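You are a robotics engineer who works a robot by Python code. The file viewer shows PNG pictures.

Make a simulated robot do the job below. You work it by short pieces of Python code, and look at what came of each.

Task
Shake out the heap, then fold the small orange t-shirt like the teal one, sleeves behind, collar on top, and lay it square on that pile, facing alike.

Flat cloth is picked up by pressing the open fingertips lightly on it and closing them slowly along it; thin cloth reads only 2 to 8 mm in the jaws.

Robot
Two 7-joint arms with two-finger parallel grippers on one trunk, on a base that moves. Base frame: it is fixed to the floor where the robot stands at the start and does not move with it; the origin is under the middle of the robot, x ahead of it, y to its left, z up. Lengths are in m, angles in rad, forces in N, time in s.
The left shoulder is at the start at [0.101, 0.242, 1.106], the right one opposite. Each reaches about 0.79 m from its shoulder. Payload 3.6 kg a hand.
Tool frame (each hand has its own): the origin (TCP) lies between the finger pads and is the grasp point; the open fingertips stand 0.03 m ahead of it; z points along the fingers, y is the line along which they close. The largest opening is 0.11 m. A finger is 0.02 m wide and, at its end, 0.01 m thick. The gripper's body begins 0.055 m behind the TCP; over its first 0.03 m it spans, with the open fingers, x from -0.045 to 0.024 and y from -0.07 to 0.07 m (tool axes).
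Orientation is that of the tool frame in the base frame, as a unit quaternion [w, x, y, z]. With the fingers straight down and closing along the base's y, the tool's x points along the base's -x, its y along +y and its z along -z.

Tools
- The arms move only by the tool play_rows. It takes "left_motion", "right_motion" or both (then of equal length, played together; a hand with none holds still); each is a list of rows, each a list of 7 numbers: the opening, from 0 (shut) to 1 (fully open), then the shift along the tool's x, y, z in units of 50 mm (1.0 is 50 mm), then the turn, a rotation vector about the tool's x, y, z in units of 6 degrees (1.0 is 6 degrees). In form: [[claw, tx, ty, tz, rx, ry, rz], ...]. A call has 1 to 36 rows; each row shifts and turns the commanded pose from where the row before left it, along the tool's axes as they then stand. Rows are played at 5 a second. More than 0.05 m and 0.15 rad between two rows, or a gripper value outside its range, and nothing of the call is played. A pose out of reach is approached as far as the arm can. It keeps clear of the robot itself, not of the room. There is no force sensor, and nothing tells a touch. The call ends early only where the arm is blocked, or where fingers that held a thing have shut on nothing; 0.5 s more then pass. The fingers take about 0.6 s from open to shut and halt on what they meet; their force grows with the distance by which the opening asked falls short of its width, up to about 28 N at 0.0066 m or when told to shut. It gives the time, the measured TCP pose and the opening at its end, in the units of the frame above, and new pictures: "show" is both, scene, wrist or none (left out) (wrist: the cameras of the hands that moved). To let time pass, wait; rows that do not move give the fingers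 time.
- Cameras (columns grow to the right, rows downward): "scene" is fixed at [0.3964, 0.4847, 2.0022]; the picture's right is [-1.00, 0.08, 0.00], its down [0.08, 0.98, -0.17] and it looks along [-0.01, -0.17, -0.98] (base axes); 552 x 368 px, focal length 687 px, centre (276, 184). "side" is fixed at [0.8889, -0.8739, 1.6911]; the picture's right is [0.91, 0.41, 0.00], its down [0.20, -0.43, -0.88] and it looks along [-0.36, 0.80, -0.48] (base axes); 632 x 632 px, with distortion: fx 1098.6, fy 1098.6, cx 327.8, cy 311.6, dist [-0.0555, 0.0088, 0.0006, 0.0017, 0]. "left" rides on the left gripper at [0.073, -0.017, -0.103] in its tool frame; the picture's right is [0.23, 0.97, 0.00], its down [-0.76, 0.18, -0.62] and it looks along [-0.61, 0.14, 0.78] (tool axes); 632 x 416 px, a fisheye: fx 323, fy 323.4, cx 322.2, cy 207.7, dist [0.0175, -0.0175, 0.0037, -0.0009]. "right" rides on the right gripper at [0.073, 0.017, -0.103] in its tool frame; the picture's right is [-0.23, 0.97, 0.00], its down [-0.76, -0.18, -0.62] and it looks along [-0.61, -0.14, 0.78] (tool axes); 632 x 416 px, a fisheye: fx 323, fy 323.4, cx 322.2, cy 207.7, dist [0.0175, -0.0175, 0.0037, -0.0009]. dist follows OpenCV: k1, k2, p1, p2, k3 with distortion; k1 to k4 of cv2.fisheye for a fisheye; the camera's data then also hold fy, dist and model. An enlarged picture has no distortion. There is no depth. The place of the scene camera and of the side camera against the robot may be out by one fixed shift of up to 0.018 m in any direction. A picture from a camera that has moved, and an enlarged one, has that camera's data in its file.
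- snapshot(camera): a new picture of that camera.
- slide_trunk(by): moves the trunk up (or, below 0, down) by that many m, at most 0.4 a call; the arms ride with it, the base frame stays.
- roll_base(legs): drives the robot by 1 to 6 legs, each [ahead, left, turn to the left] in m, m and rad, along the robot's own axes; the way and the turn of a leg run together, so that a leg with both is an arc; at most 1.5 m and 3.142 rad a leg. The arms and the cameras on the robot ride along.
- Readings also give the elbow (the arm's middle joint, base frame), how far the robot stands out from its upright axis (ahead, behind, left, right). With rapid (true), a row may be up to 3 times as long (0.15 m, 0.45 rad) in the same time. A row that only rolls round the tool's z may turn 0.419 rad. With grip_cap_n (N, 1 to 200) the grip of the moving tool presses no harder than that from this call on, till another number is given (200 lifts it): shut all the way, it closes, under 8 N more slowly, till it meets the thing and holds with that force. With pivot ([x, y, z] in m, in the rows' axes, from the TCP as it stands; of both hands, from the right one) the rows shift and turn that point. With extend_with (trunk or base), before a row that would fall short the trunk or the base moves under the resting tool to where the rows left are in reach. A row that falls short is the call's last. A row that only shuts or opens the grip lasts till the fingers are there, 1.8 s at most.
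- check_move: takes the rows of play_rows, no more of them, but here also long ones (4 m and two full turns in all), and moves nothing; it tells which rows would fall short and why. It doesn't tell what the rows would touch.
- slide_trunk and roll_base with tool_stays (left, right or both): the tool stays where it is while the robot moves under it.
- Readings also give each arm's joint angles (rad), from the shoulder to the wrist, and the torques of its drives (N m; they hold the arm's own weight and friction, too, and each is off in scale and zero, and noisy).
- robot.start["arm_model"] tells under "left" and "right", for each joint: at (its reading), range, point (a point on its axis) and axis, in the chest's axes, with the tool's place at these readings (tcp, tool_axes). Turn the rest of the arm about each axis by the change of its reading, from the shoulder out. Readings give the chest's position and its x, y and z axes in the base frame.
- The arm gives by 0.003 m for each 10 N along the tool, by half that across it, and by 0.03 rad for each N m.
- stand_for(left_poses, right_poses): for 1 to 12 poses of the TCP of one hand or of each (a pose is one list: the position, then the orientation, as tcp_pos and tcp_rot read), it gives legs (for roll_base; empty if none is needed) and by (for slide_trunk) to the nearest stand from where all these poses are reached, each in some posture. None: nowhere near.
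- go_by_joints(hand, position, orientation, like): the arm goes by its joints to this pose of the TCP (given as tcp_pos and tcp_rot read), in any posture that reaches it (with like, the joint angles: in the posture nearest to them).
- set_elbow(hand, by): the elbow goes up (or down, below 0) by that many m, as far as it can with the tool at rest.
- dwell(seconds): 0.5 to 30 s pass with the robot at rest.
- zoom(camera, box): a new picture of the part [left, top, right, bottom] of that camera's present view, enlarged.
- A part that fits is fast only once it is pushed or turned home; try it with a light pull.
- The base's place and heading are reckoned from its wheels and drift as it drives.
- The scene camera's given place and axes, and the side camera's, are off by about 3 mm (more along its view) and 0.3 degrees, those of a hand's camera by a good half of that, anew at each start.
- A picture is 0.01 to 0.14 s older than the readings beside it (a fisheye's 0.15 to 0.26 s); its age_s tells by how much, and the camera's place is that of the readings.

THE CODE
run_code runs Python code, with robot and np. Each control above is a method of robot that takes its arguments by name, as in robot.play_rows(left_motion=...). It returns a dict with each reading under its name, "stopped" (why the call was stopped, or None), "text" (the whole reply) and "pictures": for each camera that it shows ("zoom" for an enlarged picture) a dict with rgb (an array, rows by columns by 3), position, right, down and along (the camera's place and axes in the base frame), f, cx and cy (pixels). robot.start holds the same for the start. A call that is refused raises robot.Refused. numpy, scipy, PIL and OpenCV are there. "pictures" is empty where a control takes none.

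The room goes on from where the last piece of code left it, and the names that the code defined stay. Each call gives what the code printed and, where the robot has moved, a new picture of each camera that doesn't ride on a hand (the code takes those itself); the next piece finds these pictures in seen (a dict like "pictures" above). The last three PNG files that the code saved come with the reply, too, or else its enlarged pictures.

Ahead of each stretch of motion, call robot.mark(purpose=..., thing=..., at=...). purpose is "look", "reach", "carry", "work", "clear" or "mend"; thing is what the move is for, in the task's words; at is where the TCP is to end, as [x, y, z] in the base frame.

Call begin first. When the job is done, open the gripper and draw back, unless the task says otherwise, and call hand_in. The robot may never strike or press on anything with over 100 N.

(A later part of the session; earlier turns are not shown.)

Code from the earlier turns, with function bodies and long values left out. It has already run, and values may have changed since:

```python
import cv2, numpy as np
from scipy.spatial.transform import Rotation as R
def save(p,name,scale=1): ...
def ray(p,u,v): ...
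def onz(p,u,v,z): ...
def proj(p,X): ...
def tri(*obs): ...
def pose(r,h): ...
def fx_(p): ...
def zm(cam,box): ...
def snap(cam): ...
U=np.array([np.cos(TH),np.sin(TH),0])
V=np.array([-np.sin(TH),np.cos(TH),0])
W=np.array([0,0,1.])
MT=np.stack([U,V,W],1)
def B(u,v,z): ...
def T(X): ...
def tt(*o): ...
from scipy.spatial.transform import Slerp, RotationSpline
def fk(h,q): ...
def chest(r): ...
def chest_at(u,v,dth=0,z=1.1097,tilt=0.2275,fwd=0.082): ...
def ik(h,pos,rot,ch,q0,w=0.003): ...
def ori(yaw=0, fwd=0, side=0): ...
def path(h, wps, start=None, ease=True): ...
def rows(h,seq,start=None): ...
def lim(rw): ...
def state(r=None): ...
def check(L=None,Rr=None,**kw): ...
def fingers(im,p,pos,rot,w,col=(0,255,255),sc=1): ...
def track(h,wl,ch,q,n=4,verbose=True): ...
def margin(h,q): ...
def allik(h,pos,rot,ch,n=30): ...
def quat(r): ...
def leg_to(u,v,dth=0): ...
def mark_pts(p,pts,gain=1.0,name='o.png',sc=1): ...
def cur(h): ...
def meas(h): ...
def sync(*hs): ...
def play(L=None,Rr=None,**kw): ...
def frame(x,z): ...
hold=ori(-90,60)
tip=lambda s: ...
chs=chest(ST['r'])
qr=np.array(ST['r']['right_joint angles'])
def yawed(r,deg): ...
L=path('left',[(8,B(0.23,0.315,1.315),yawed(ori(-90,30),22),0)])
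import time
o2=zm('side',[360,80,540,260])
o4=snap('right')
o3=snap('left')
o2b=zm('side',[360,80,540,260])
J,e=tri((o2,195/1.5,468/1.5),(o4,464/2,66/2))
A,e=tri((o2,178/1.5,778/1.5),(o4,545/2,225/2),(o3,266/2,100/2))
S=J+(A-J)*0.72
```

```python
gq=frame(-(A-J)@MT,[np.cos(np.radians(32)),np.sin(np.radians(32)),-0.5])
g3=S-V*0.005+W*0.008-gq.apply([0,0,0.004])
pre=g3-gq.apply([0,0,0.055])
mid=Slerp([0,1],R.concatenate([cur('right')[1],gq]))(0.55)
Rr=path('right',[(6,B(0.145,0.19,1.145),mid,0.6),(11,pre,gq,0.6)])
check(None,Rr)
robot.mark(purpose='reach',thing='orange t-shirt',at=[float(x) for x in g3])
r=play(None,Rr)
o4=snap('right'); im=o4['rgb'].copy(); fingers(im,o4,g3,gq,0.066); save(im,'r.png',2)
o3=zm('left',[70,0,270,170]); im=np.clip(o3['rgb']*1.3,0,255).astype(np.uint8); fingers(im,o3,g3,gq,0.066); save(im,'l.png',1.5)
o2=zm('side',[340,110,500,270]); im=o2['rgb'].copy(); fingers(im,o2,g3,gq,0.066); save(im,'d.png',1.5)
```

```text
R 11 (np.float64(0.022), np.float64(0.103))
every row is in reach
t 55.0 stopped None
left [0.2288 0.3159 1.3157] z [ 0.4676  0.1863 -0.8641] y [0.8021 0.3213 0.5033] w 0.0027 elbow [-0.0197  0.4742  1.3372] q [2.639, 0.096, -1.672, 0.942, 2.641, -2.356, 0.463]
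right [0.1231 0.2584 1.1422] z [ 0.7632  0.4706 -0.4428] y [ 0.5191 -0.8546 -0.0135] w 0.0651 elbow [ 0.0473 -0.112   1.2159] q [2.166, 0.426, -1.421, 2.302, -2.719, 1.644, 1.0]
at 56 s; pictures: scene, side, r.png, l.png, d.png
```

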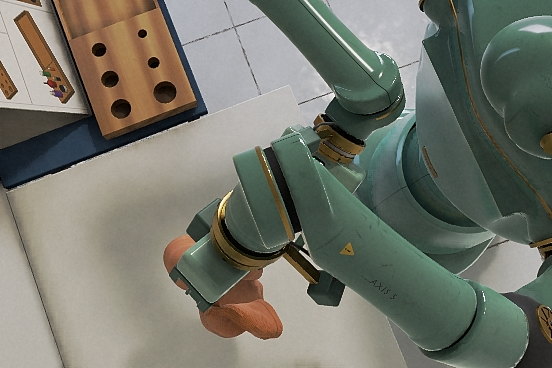

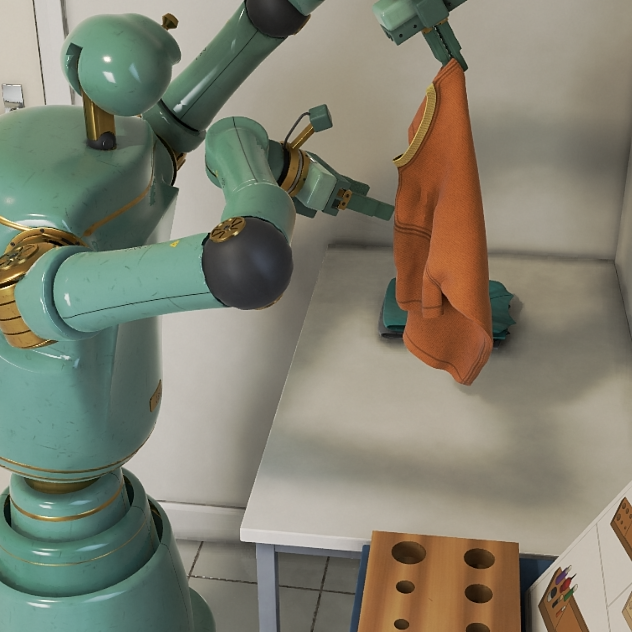

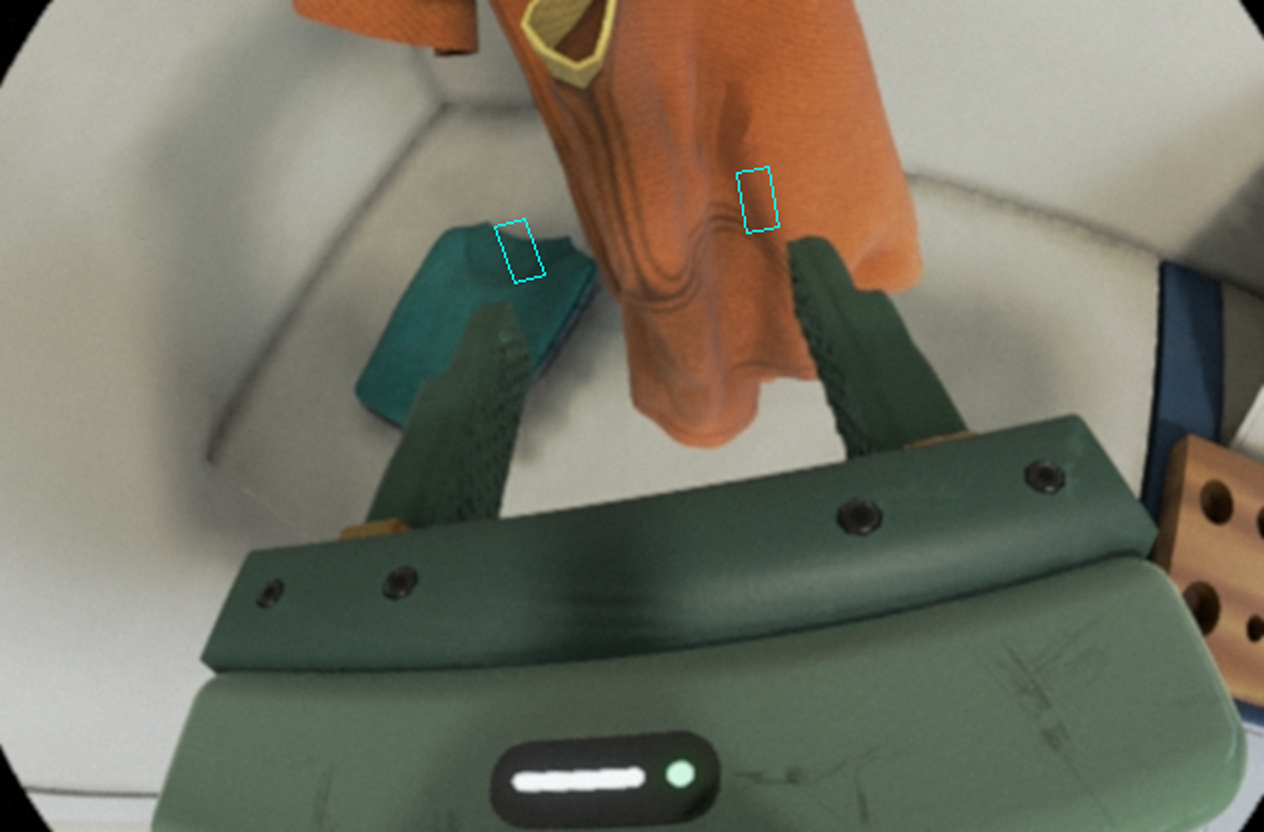

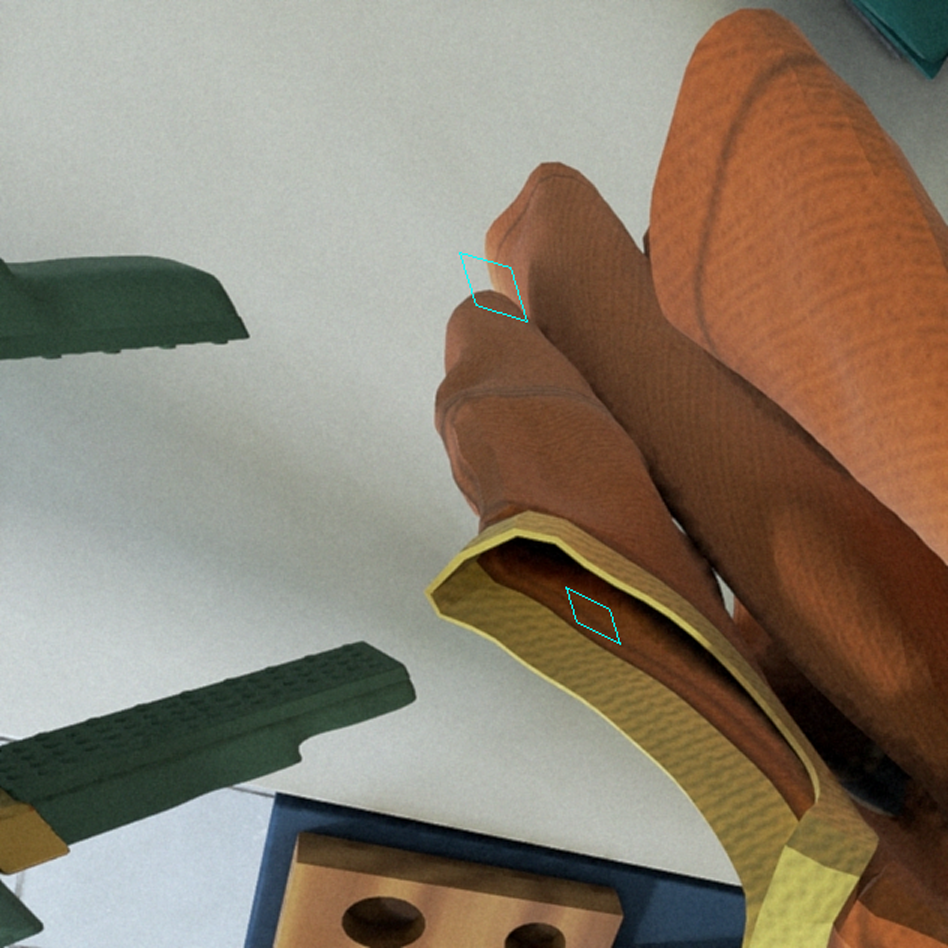

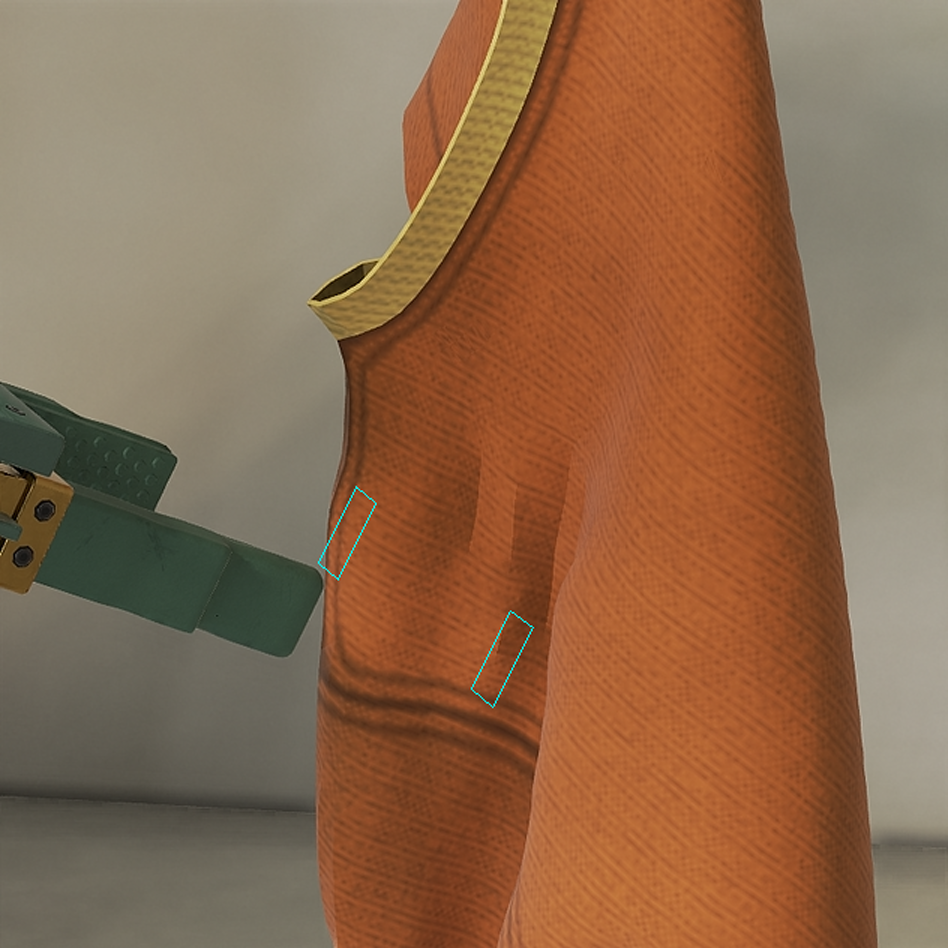

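```python
g3b=g3+gq.apply([0,0,0.002])
Rr=path('right',[(4,g3b,gq,0.6),(8,g3b,gq,0),(9,g3b,gq,0)])
r=play(None,Rr)
save(snap('right'),'r.png',1.5); save(zm('side',[340,110,500,270]),'d.png')
```

```text
t 58.8 stopped None
left [0.2291 0.3156 1.3155] z [ 0.4676  0.1863 -0.8641] y [0.8021 0.3213 0.5033] w 0.0027 elbow [-0.0197  0.4742  1.3372] q [2.639, 0.096, -1.672, 0.942, 2.641, -2.356, 0.463]
right [0.1669 0.2853 1.1176] z [ 0.7599  0.4696 -0.4495] y [ 0.5184 -0.855  -0.0168] w 0.0025 elbow [ 0.0638 -0.0899  1.1901] q [2.073, 0.354, -1.478, 2.145, -2.787, 1.545, 0.977]
at 59 s; pictures: scene, side, r.png, d.png
```

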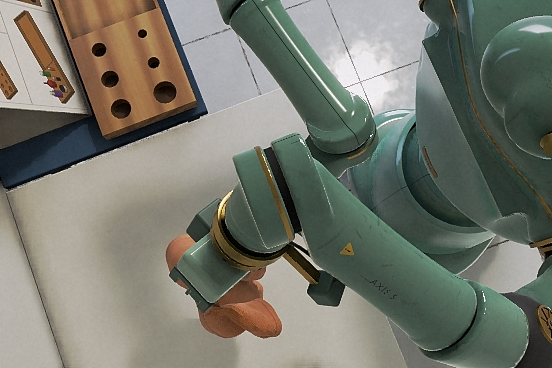

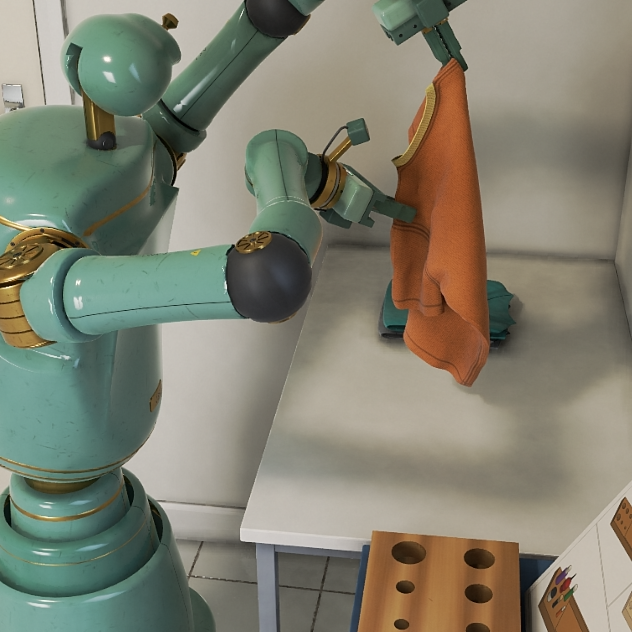

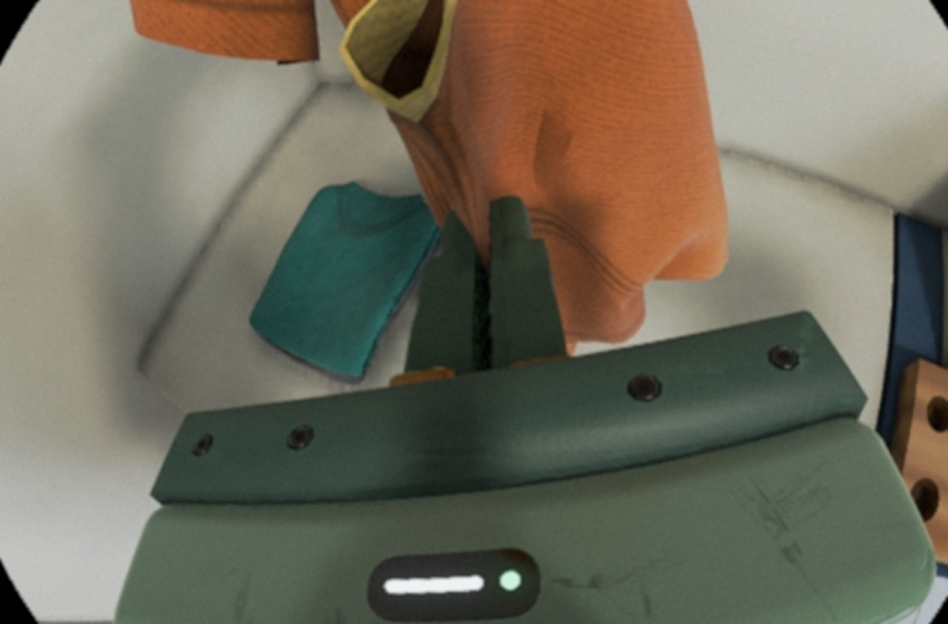

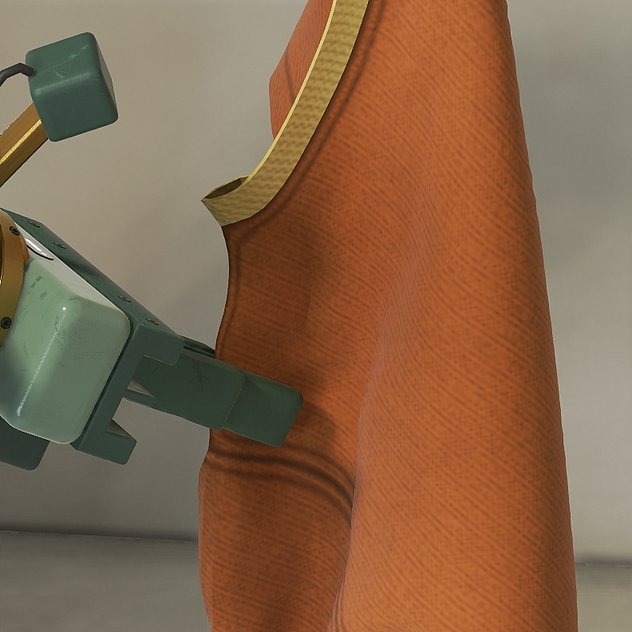

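```python
mL=Slerp([0,1],R.concatenate([cur('left')[1],hold]))(0.6); mR=Slerp([0,1],R.concatenate([cur('right')[1],hold]))(0.5)
L=path('left',[(8,B(0.21,0.34,1.29),mL,0),(16,B(0.20,0.345,1.27),hold,0)])
Rr=path('right',[(8,B(0.19,0.18,1.175),mR,0),(16,B(0.20,0.127,1.27),hold,0)])
print([round(float(np.linalg.norm(tip(a_)-tip(b_))),3) for a_,b_ in zip(L,Rr)])
check(L,Rr)
robot.mark(purpose='work',thing='orange t-shirt',at=[float(x) for x in Rr[-1][0]])
r=play(L,Rr)
time.sleep(2)
o1=zm('scene',[60,70,340,368]); o2=zm('side',[280,60,600,440]); o3=snap('left'); o4=snap('right')
save(o1,'s.png',2); save(o2,'d.png',1.5); save(np.vstack([np.clip(o3['rgb']*1.3,0,255),o4['rgb']]),'h.png',1.4)
```

```text
[0.195, 0.191, 0.187, 0.184, 0.184, 0.186, 0.19, 0.193, 0.195, 0.196, 0.199, 0.203, 0.208, 0.213, 0.216, 0.218]
L 16 (np.float64(0.0069), np.float64(0.056))
R 16 (np.float64(0.0204), np.float64(0.102))
every row is in reach
t 63.0 stopped None
left [0.1987 0.3453 1.2711] z [ 0.8644 -0.0033 -0.5028] y [0.5028 0.0011 0.8644] w 0.0027 elbow [-0.0158  0.6171  1.28  ] q [2.463, 0.569, -1.431, 1.916, 1.89, -1.96, 0.384]
right [0.2006 0.1266 1.2698] z [ 0.8685 -0.007  -0.4957] y [ 0.4956 -0.0059  0.8685] w 0.0026 elbow [-0.0572 -0.1439  1.3328] q [2.751, 0.534, -1.782, 1.911, -2.236, 1.635, -0.646]
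at 64 s; pictures: scene, side, s.png, d.png, h.png
```

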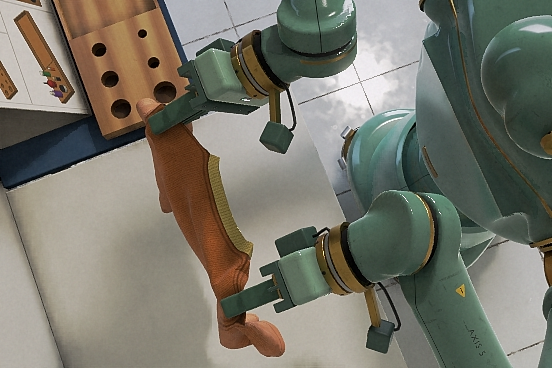

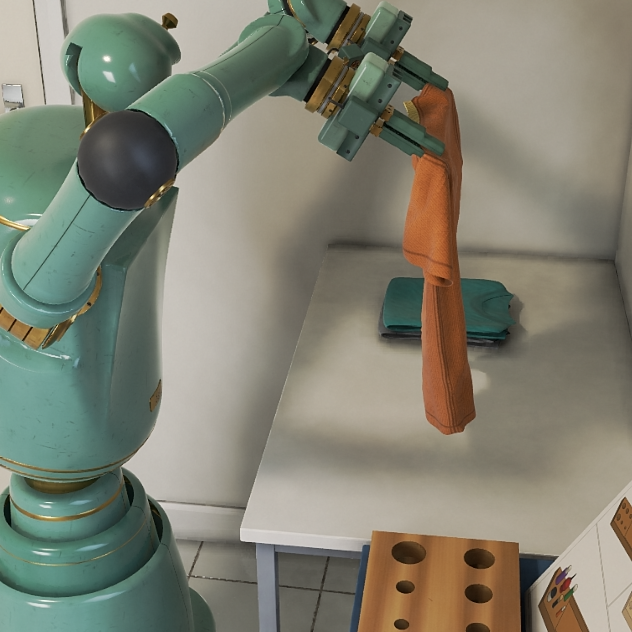

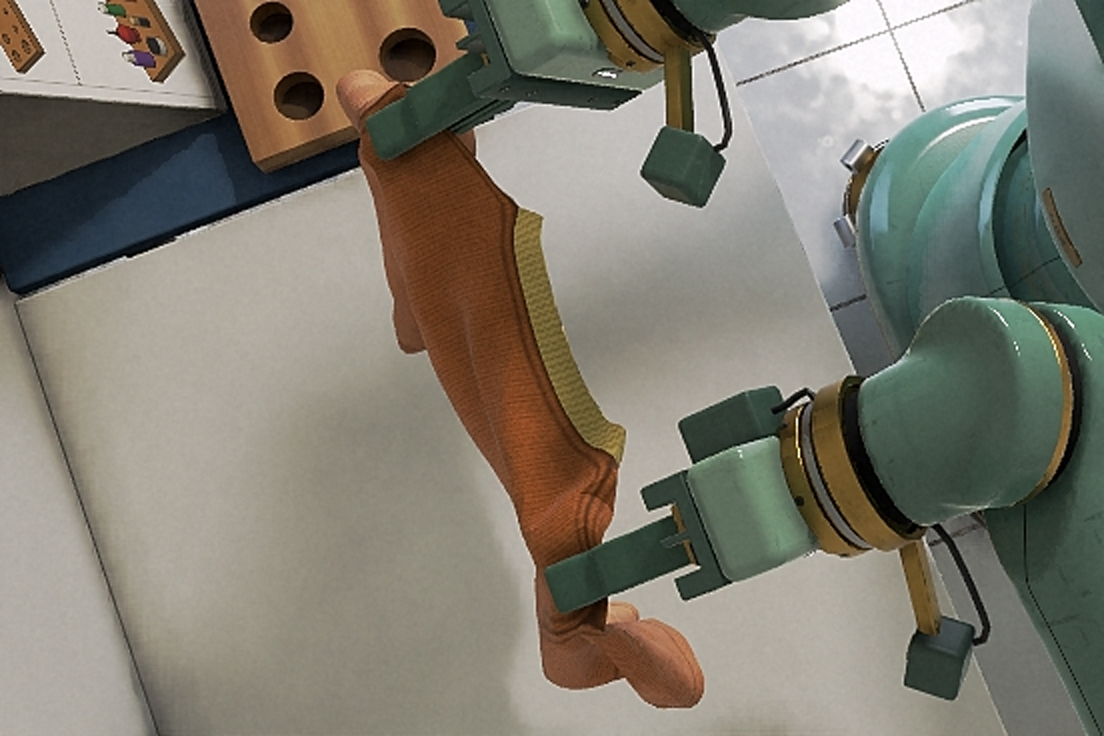

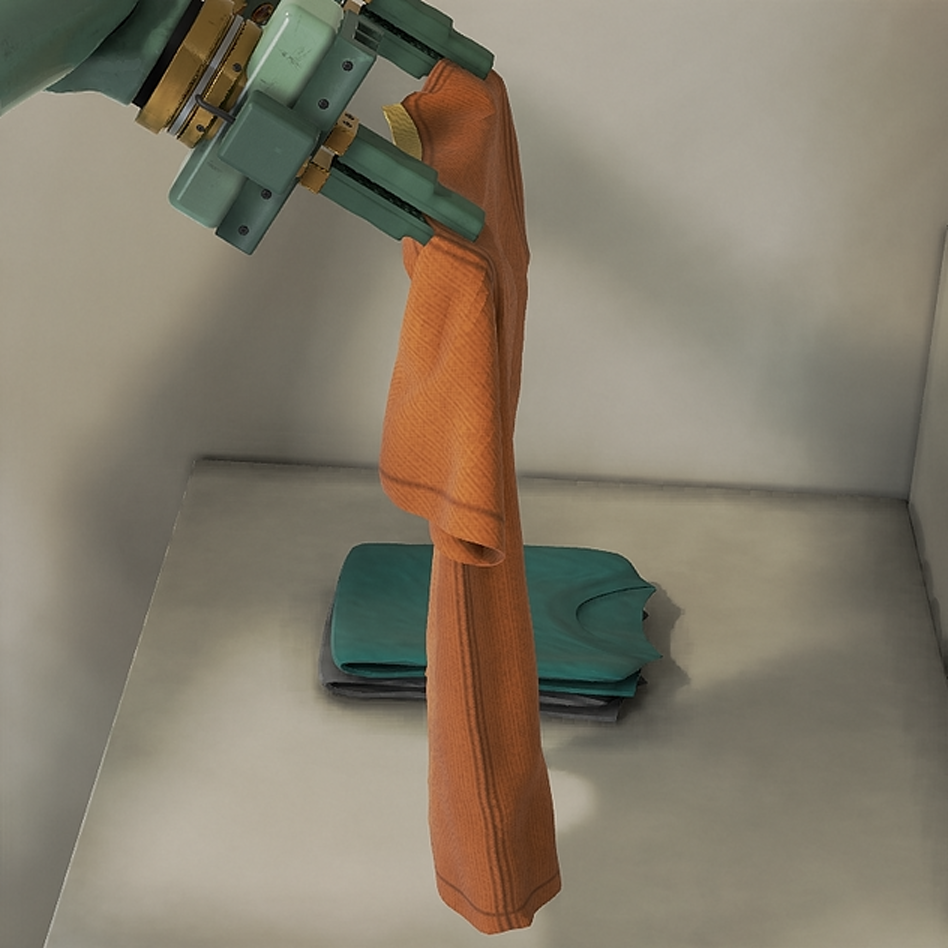

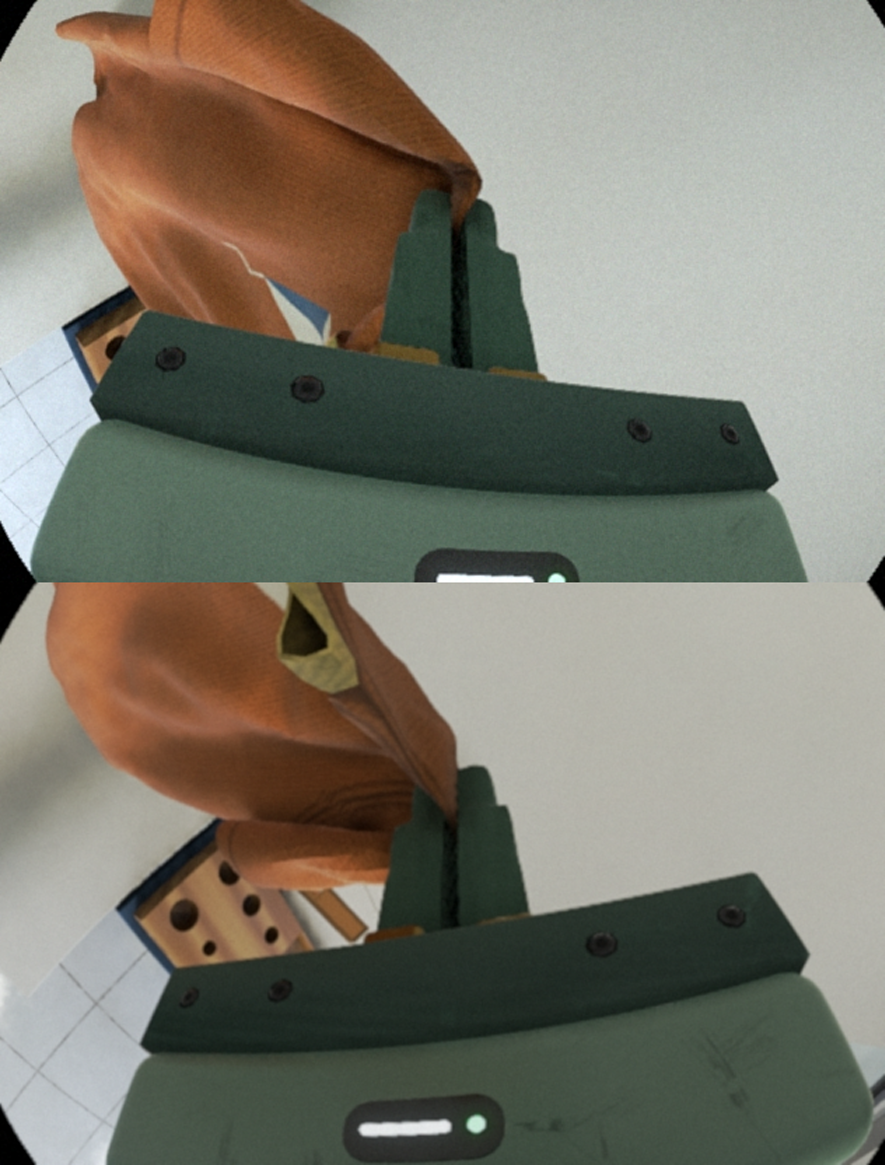

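```python
hold2=ori(-90,45)
cL=B(0.21,0.352,1.28); cR=B(0.21,0.120,1.28)
L=path('left',[(3,cL,hold2,0)]); Rr=path('right',[(3,cR,hold2,0)])
offs=[(0.0,0.045),(0.0,0.045),(0,-0.045),(0,-0.045),(0.0,0.045),(0.0,0.045),(0,-0.045),(0,-0.045),(0,-0.03),(0,-0.02)]
L+=[(cL+U*a_+W*b_,hold2,0) for a_,b_ in offs]; Rr+=[(cR+U*a_+W*b_,hold2,0) for a_,b_ in offs]
check(L,Rr)
robot.mark(purpose='work',thing='orange t-shirt',at=[float(x) for x in Rr[-1][0]])
r=play(L,Rr,rapid=True)
time.sleep(2.5)
o1=zm('scene',[60,70,340,368]); o2=zm('side',[280,60,600,460]); o3=snap('left'); o4=snap('right')
save(o1,'s.png',2); save(o2,'d.png',1.5); save(np.vstack([np.clip(o3['rgb']*1.3,0,255),o4['rgb']]),'h.png',1.4)
```

```text
L 13 (np.float64(0.09), np.float64(0.107))
R 13 (np.float64(0.09), np.float64(0.107))
every row is in reach
t 67.5 stopped None
left [0.2086 0.3517 1.2603] z [ 0.7103  0.0019 -0.7038] y [ 0.7038 -0.001   0.7103] w 0.0027 elbow [-0.0109  0.6063  1.2841] q [2.461, 0.527, -1.443, 1.719, 2.145, -2.019, 0.276]
right [0.2106 0.1201 1.2604] z [ 0.7095 -0.0039 -0.7047] y [ 0.7047 -0.0003  0.7095] w 0.0026 elbow [-0.0398 -0.1346  1.324 ] q [2.676, 0.503, -1.728, 1.705, -2.054, 1.754, -0.913]
at 69 s; pictures: scene, side, s.png, d.png, h.png
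```

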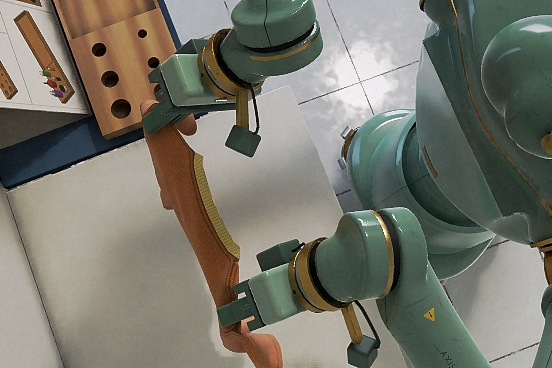

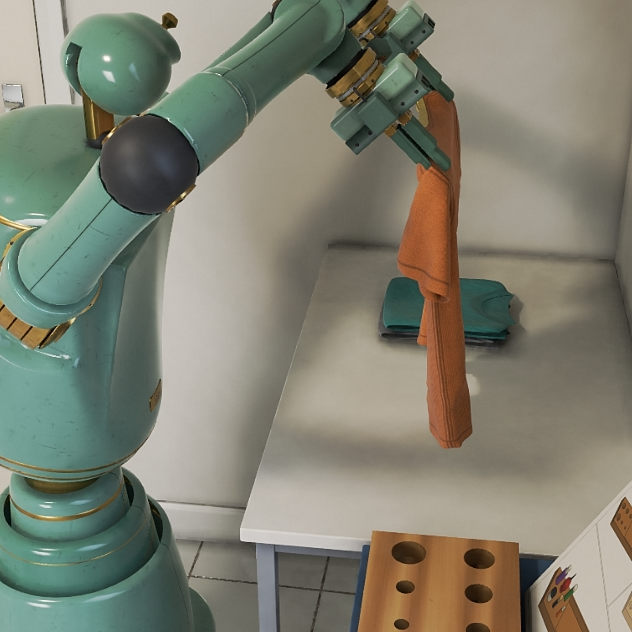

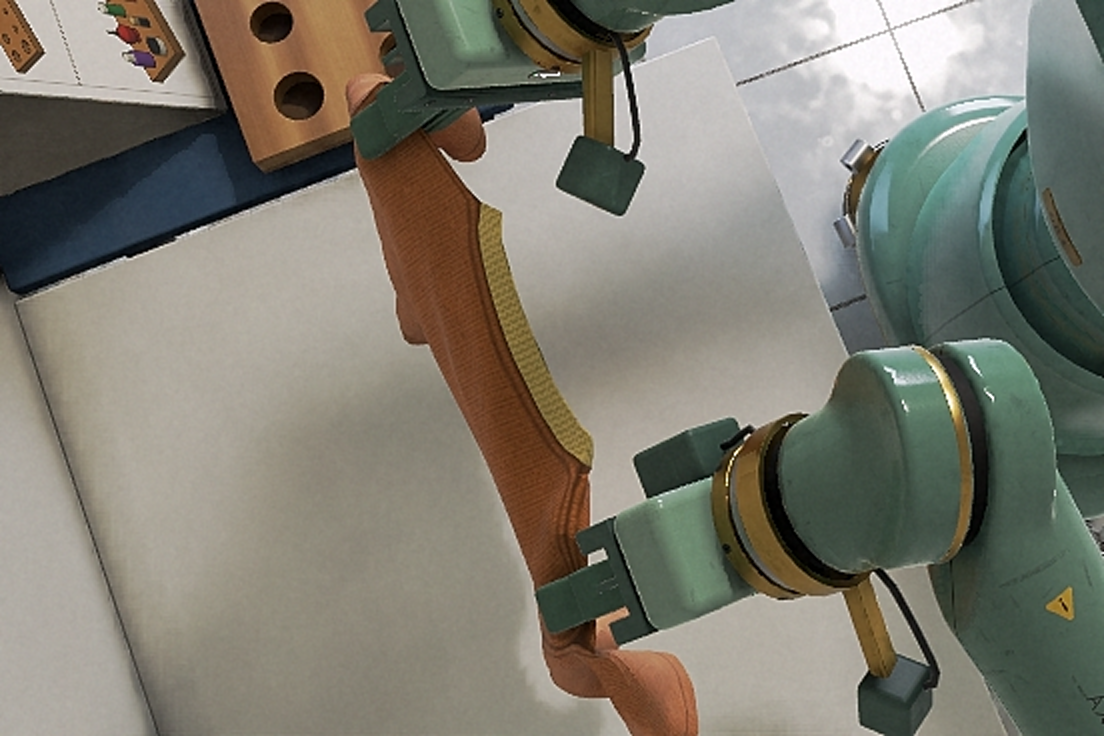

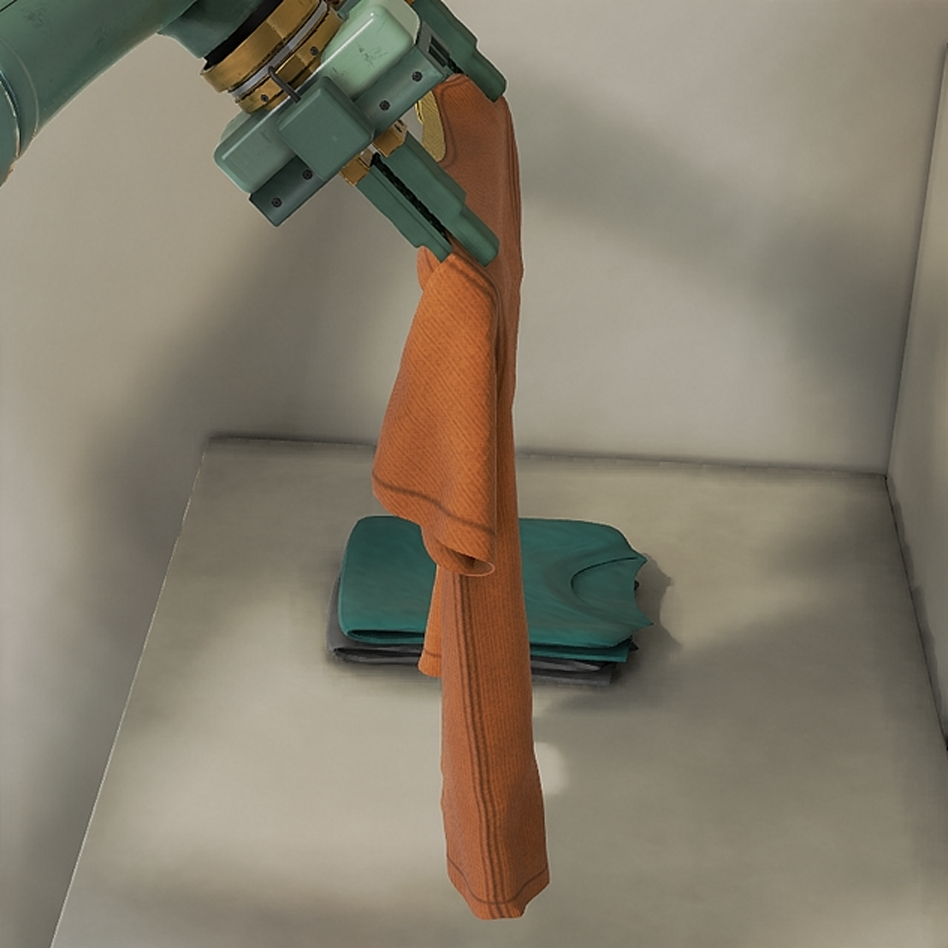

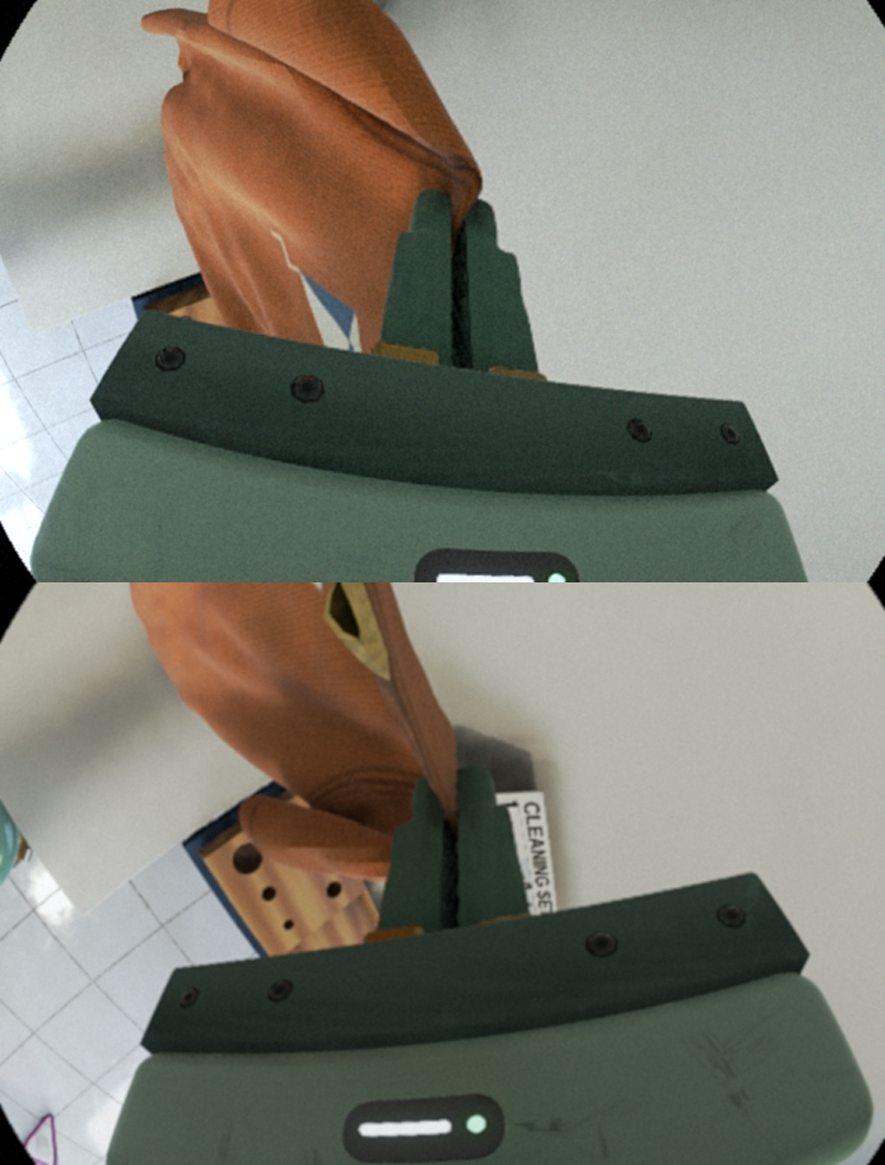

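```python
print('left corner',tt((o3,143/1.4,22/1.4),(o2,421/1.5,670/1.5)))
def onv(p,u,v,vv):
    o,d=ray(p,u,v); t=(vv-T(o)[1])/(d@V); return T(o+d*t)
print('right corner',onv(o2,500/1.5,917/1.5,0.09))
def both(wps,half=0.116,rollR=0):
    L=path('left',[(n,B(u,v+half,z),ori(-90,f),c) for n,u,v,z,f,c in wps])
    Rr=path('right',[(n,B(u,v-half,z),ori(-90,f,rollR),c) for n,u,v,z,f,c in wps])
    return L,Rr
wp=[(11,0.44,0.255,1.215,55,0),(15,0.41,0.247,1.15,52,0),(21,0.30,0.233,1.04,45,0),(28,0.16,0.229,0.90,38,0),(32,0.09,0.229,0.845,35,0),(35,0.055,0.229,0.828,35,0)]
L,Rr=both(wp,rollR=-8)
check(L,Rr)
```

```text
left corner (array([0.202 , 0.3684, 0.8595]), [0.0001, 0.0001])
right corner [0.26   0.09   0.8684]
L 35 (np.float64(0.0317), np.float64(0.02))
R 35 (np.float64(0.0317), np.float64(0.024))
every row is in reach
at 69 s; pictures: scene, side
```

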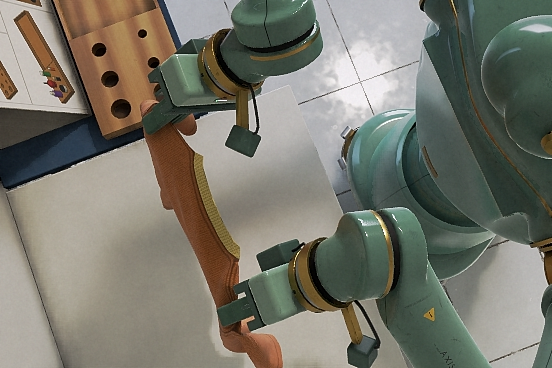

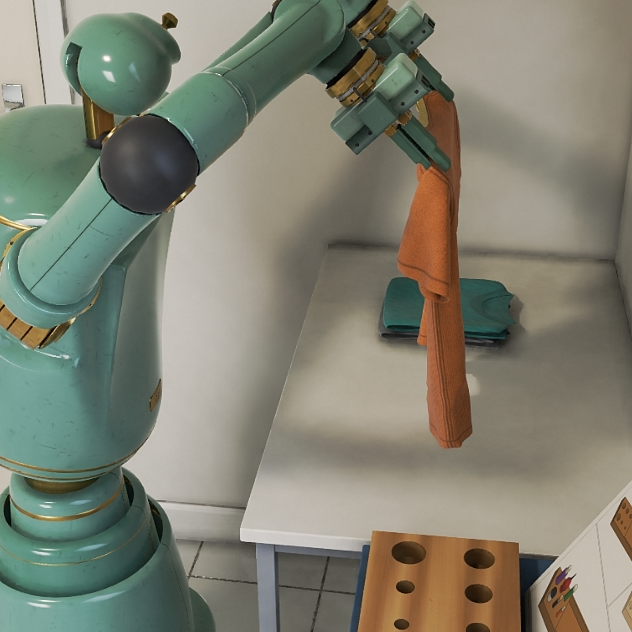

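```python
wp=[(11,0.445,0.255,1.21,55,0),(15,0.41,0.246,1.15,52,0),(23,0.265,0.232,1.015,44,0)]
L,Rr=both(wp,rollR=-8)
robot.mark(purpose='carry',thing='orange t-shirt',at=[float(x) for x in B(0.055,0.113,0.828)])
r=play(L,Rr)
o1=zm('scene',[20,90,340,368]); o2=zm('side',[340,230,632,530]); o3=snap('left'); o4=snap('right')
save(o1,'s.png',2); save(o2,'d.png',1.5); save(np.vstack([np.clip(o3['rgb']*1.3,0,255),o4['rgb']]),'h.png',1.4)
```

```text
t 74.1 stopped None
left [0.2638 0.3477 1.0154] z [ 0.6972  0.0007 -0.7169] y [ 0.7169 -0.0031  0.6972] w 0.0027 elbow [0.0424 0.6226 1.138 ] q [1.911, 0.586, -1.559, 1.95, 1.47, -1.749, 0.36]
right [0.2662 0.1151 1.0148] z [ 0.6979 -0.1004 -0.7091] y [0.7162 0.0928 0.6917] w 0.0026 elbow [ 0.0356 -0.1273  1.228 ] q [2.272, 0.471, -1.991, 1.922, -2.489, 1.515, -0.492]
at 75 s; pictures: scene, side, s.png, d.png, h.png
```

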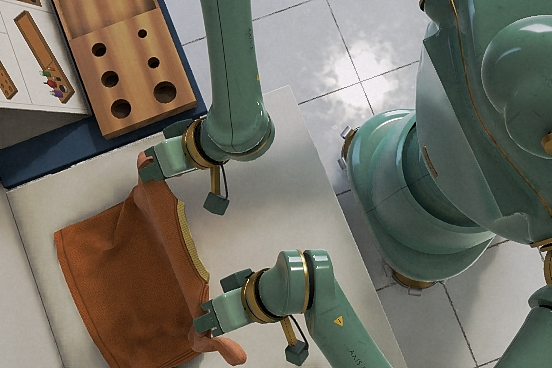

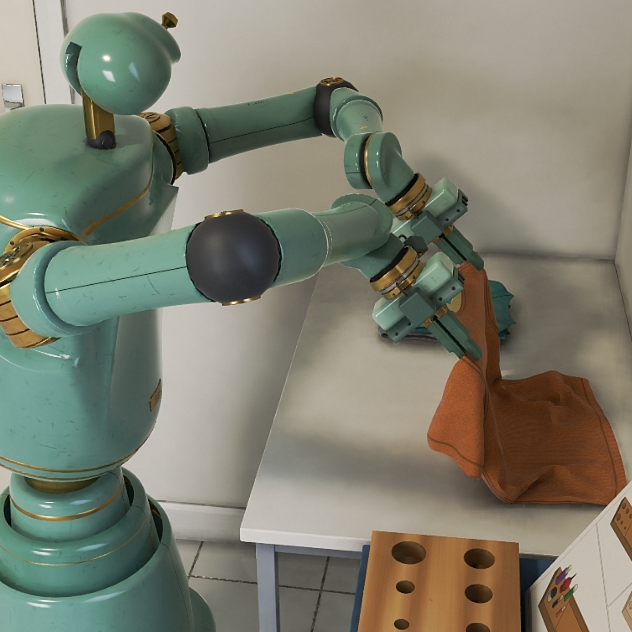

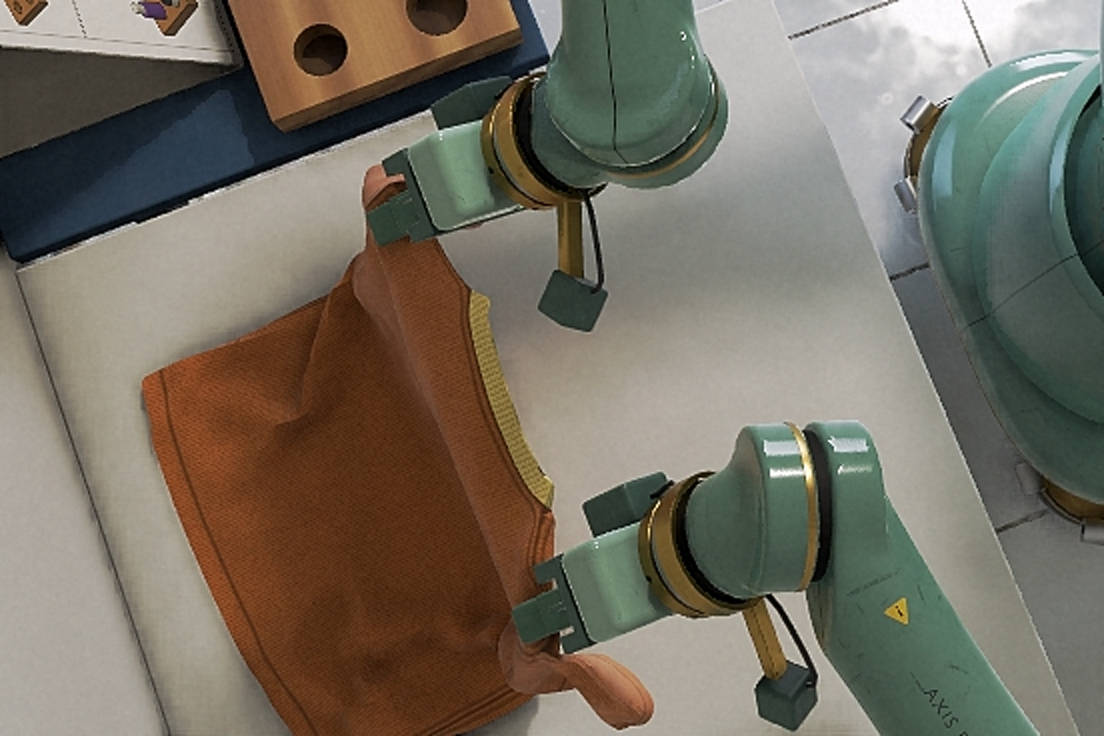

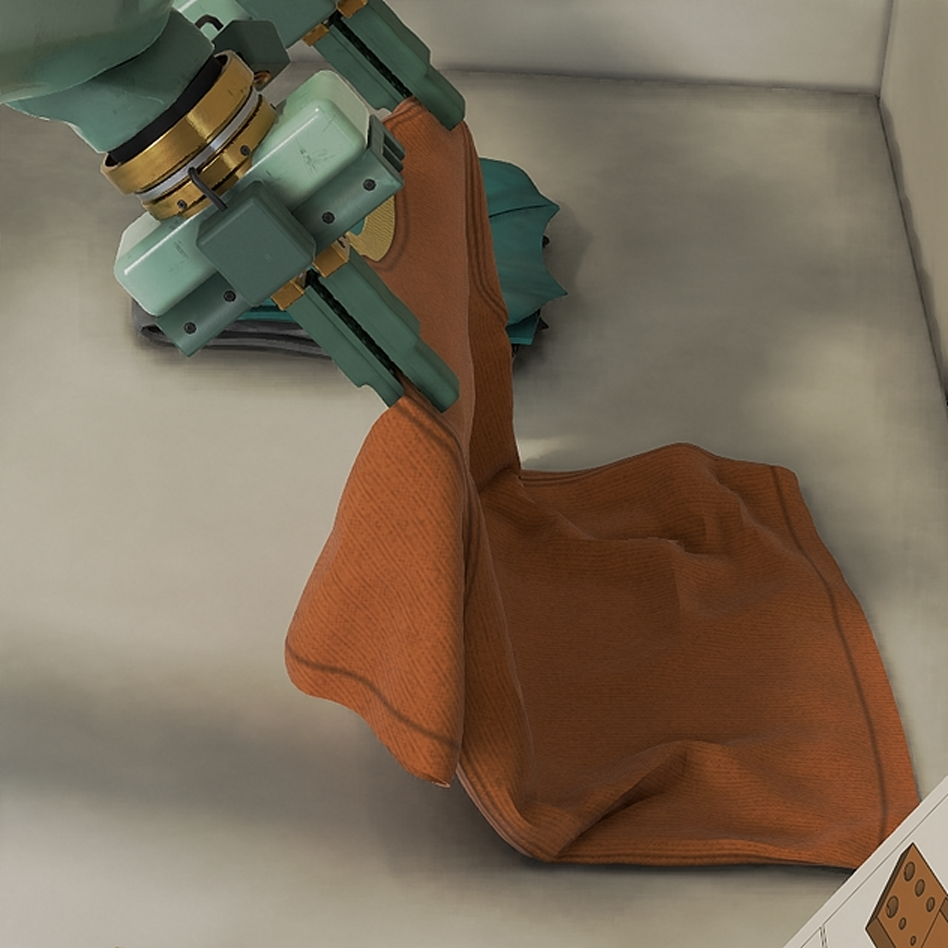

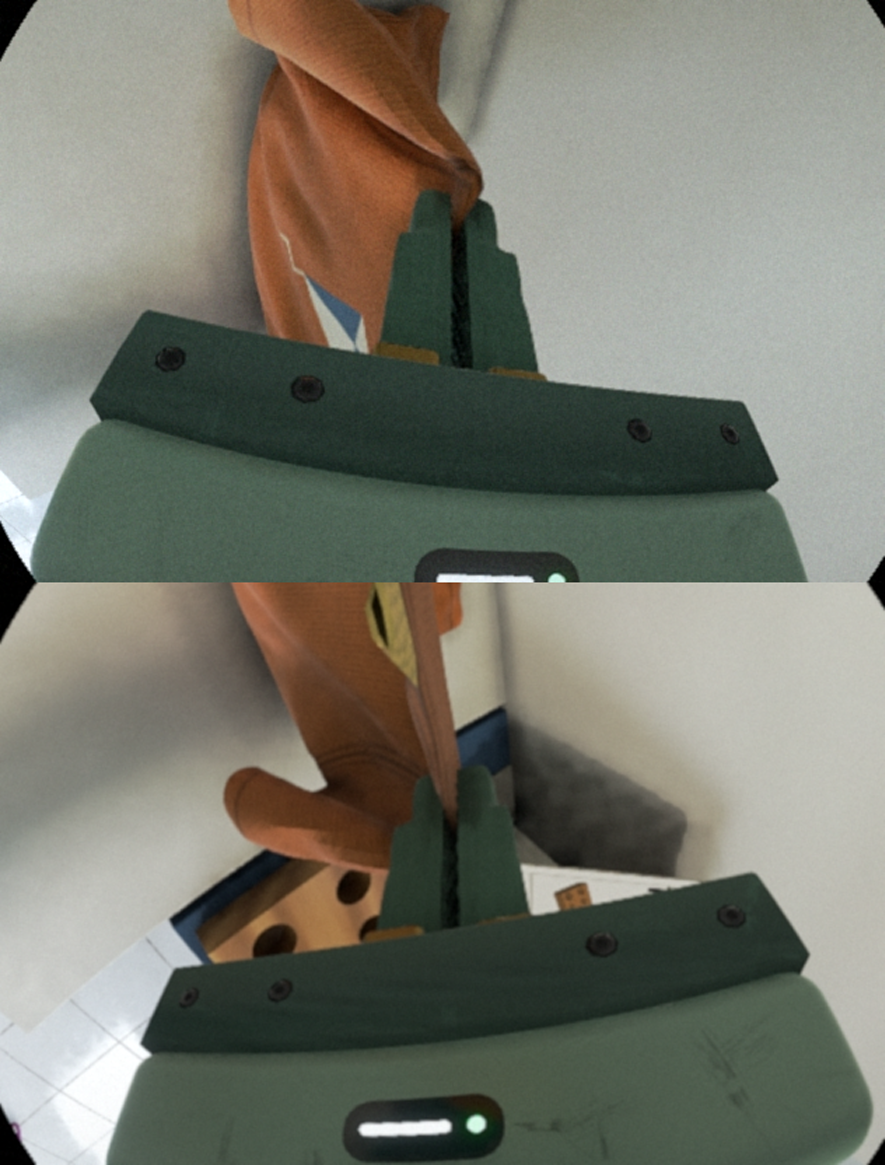

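```python
wp=[(7,0.20,0.222,0.995,12,0)]
L,Rr=both(wp,half=0.117,rollR=-14)
check(L,Rr)
r=play(L,Rr)
o1=zm('scene',[20,90,340,368]); o2=zm('side',[320,230,632,530]); o3=snap('left'); o4=snap('right')
save(o1,'s.png',2); save(o2,'d.png',1.5); save(np.vstack([np.clip(o3['rgb']*1.3,0,255),o4['rgb']]),'h.png',1.4)
```

```text
L 7 (np.float64(0.0146), np.float64(0.099))
R 7 (np.float64(0.0147), np.float64(0.101))
every row is in reach
t 76.9 stopped None
left [0.1991 0.3387 0.9958] z [ 0.2104 -0.0004 -0.9776] y [ 0.9776 -0.0015  0.2104] w 0.0027 elbow [0.0464 0.6055 1.164 ] q [2.004, 0.524, -1.588, 1.799, 2.164, -1.883, 0.3]
right [0.2012 0.1051 0.9951] z [ 0.2073 -0.2342 -0.9498] y [0.9783 0.0479 0.2017] w 0.0026 elbow [ 0.0403 -0.1058  1.238 ] q [2.293, 0.4, -1.974, 1.765, -1.979, 1.775, -0.873]
at 77 s; pictures: scene, side, s.png, d.png, h.png
```

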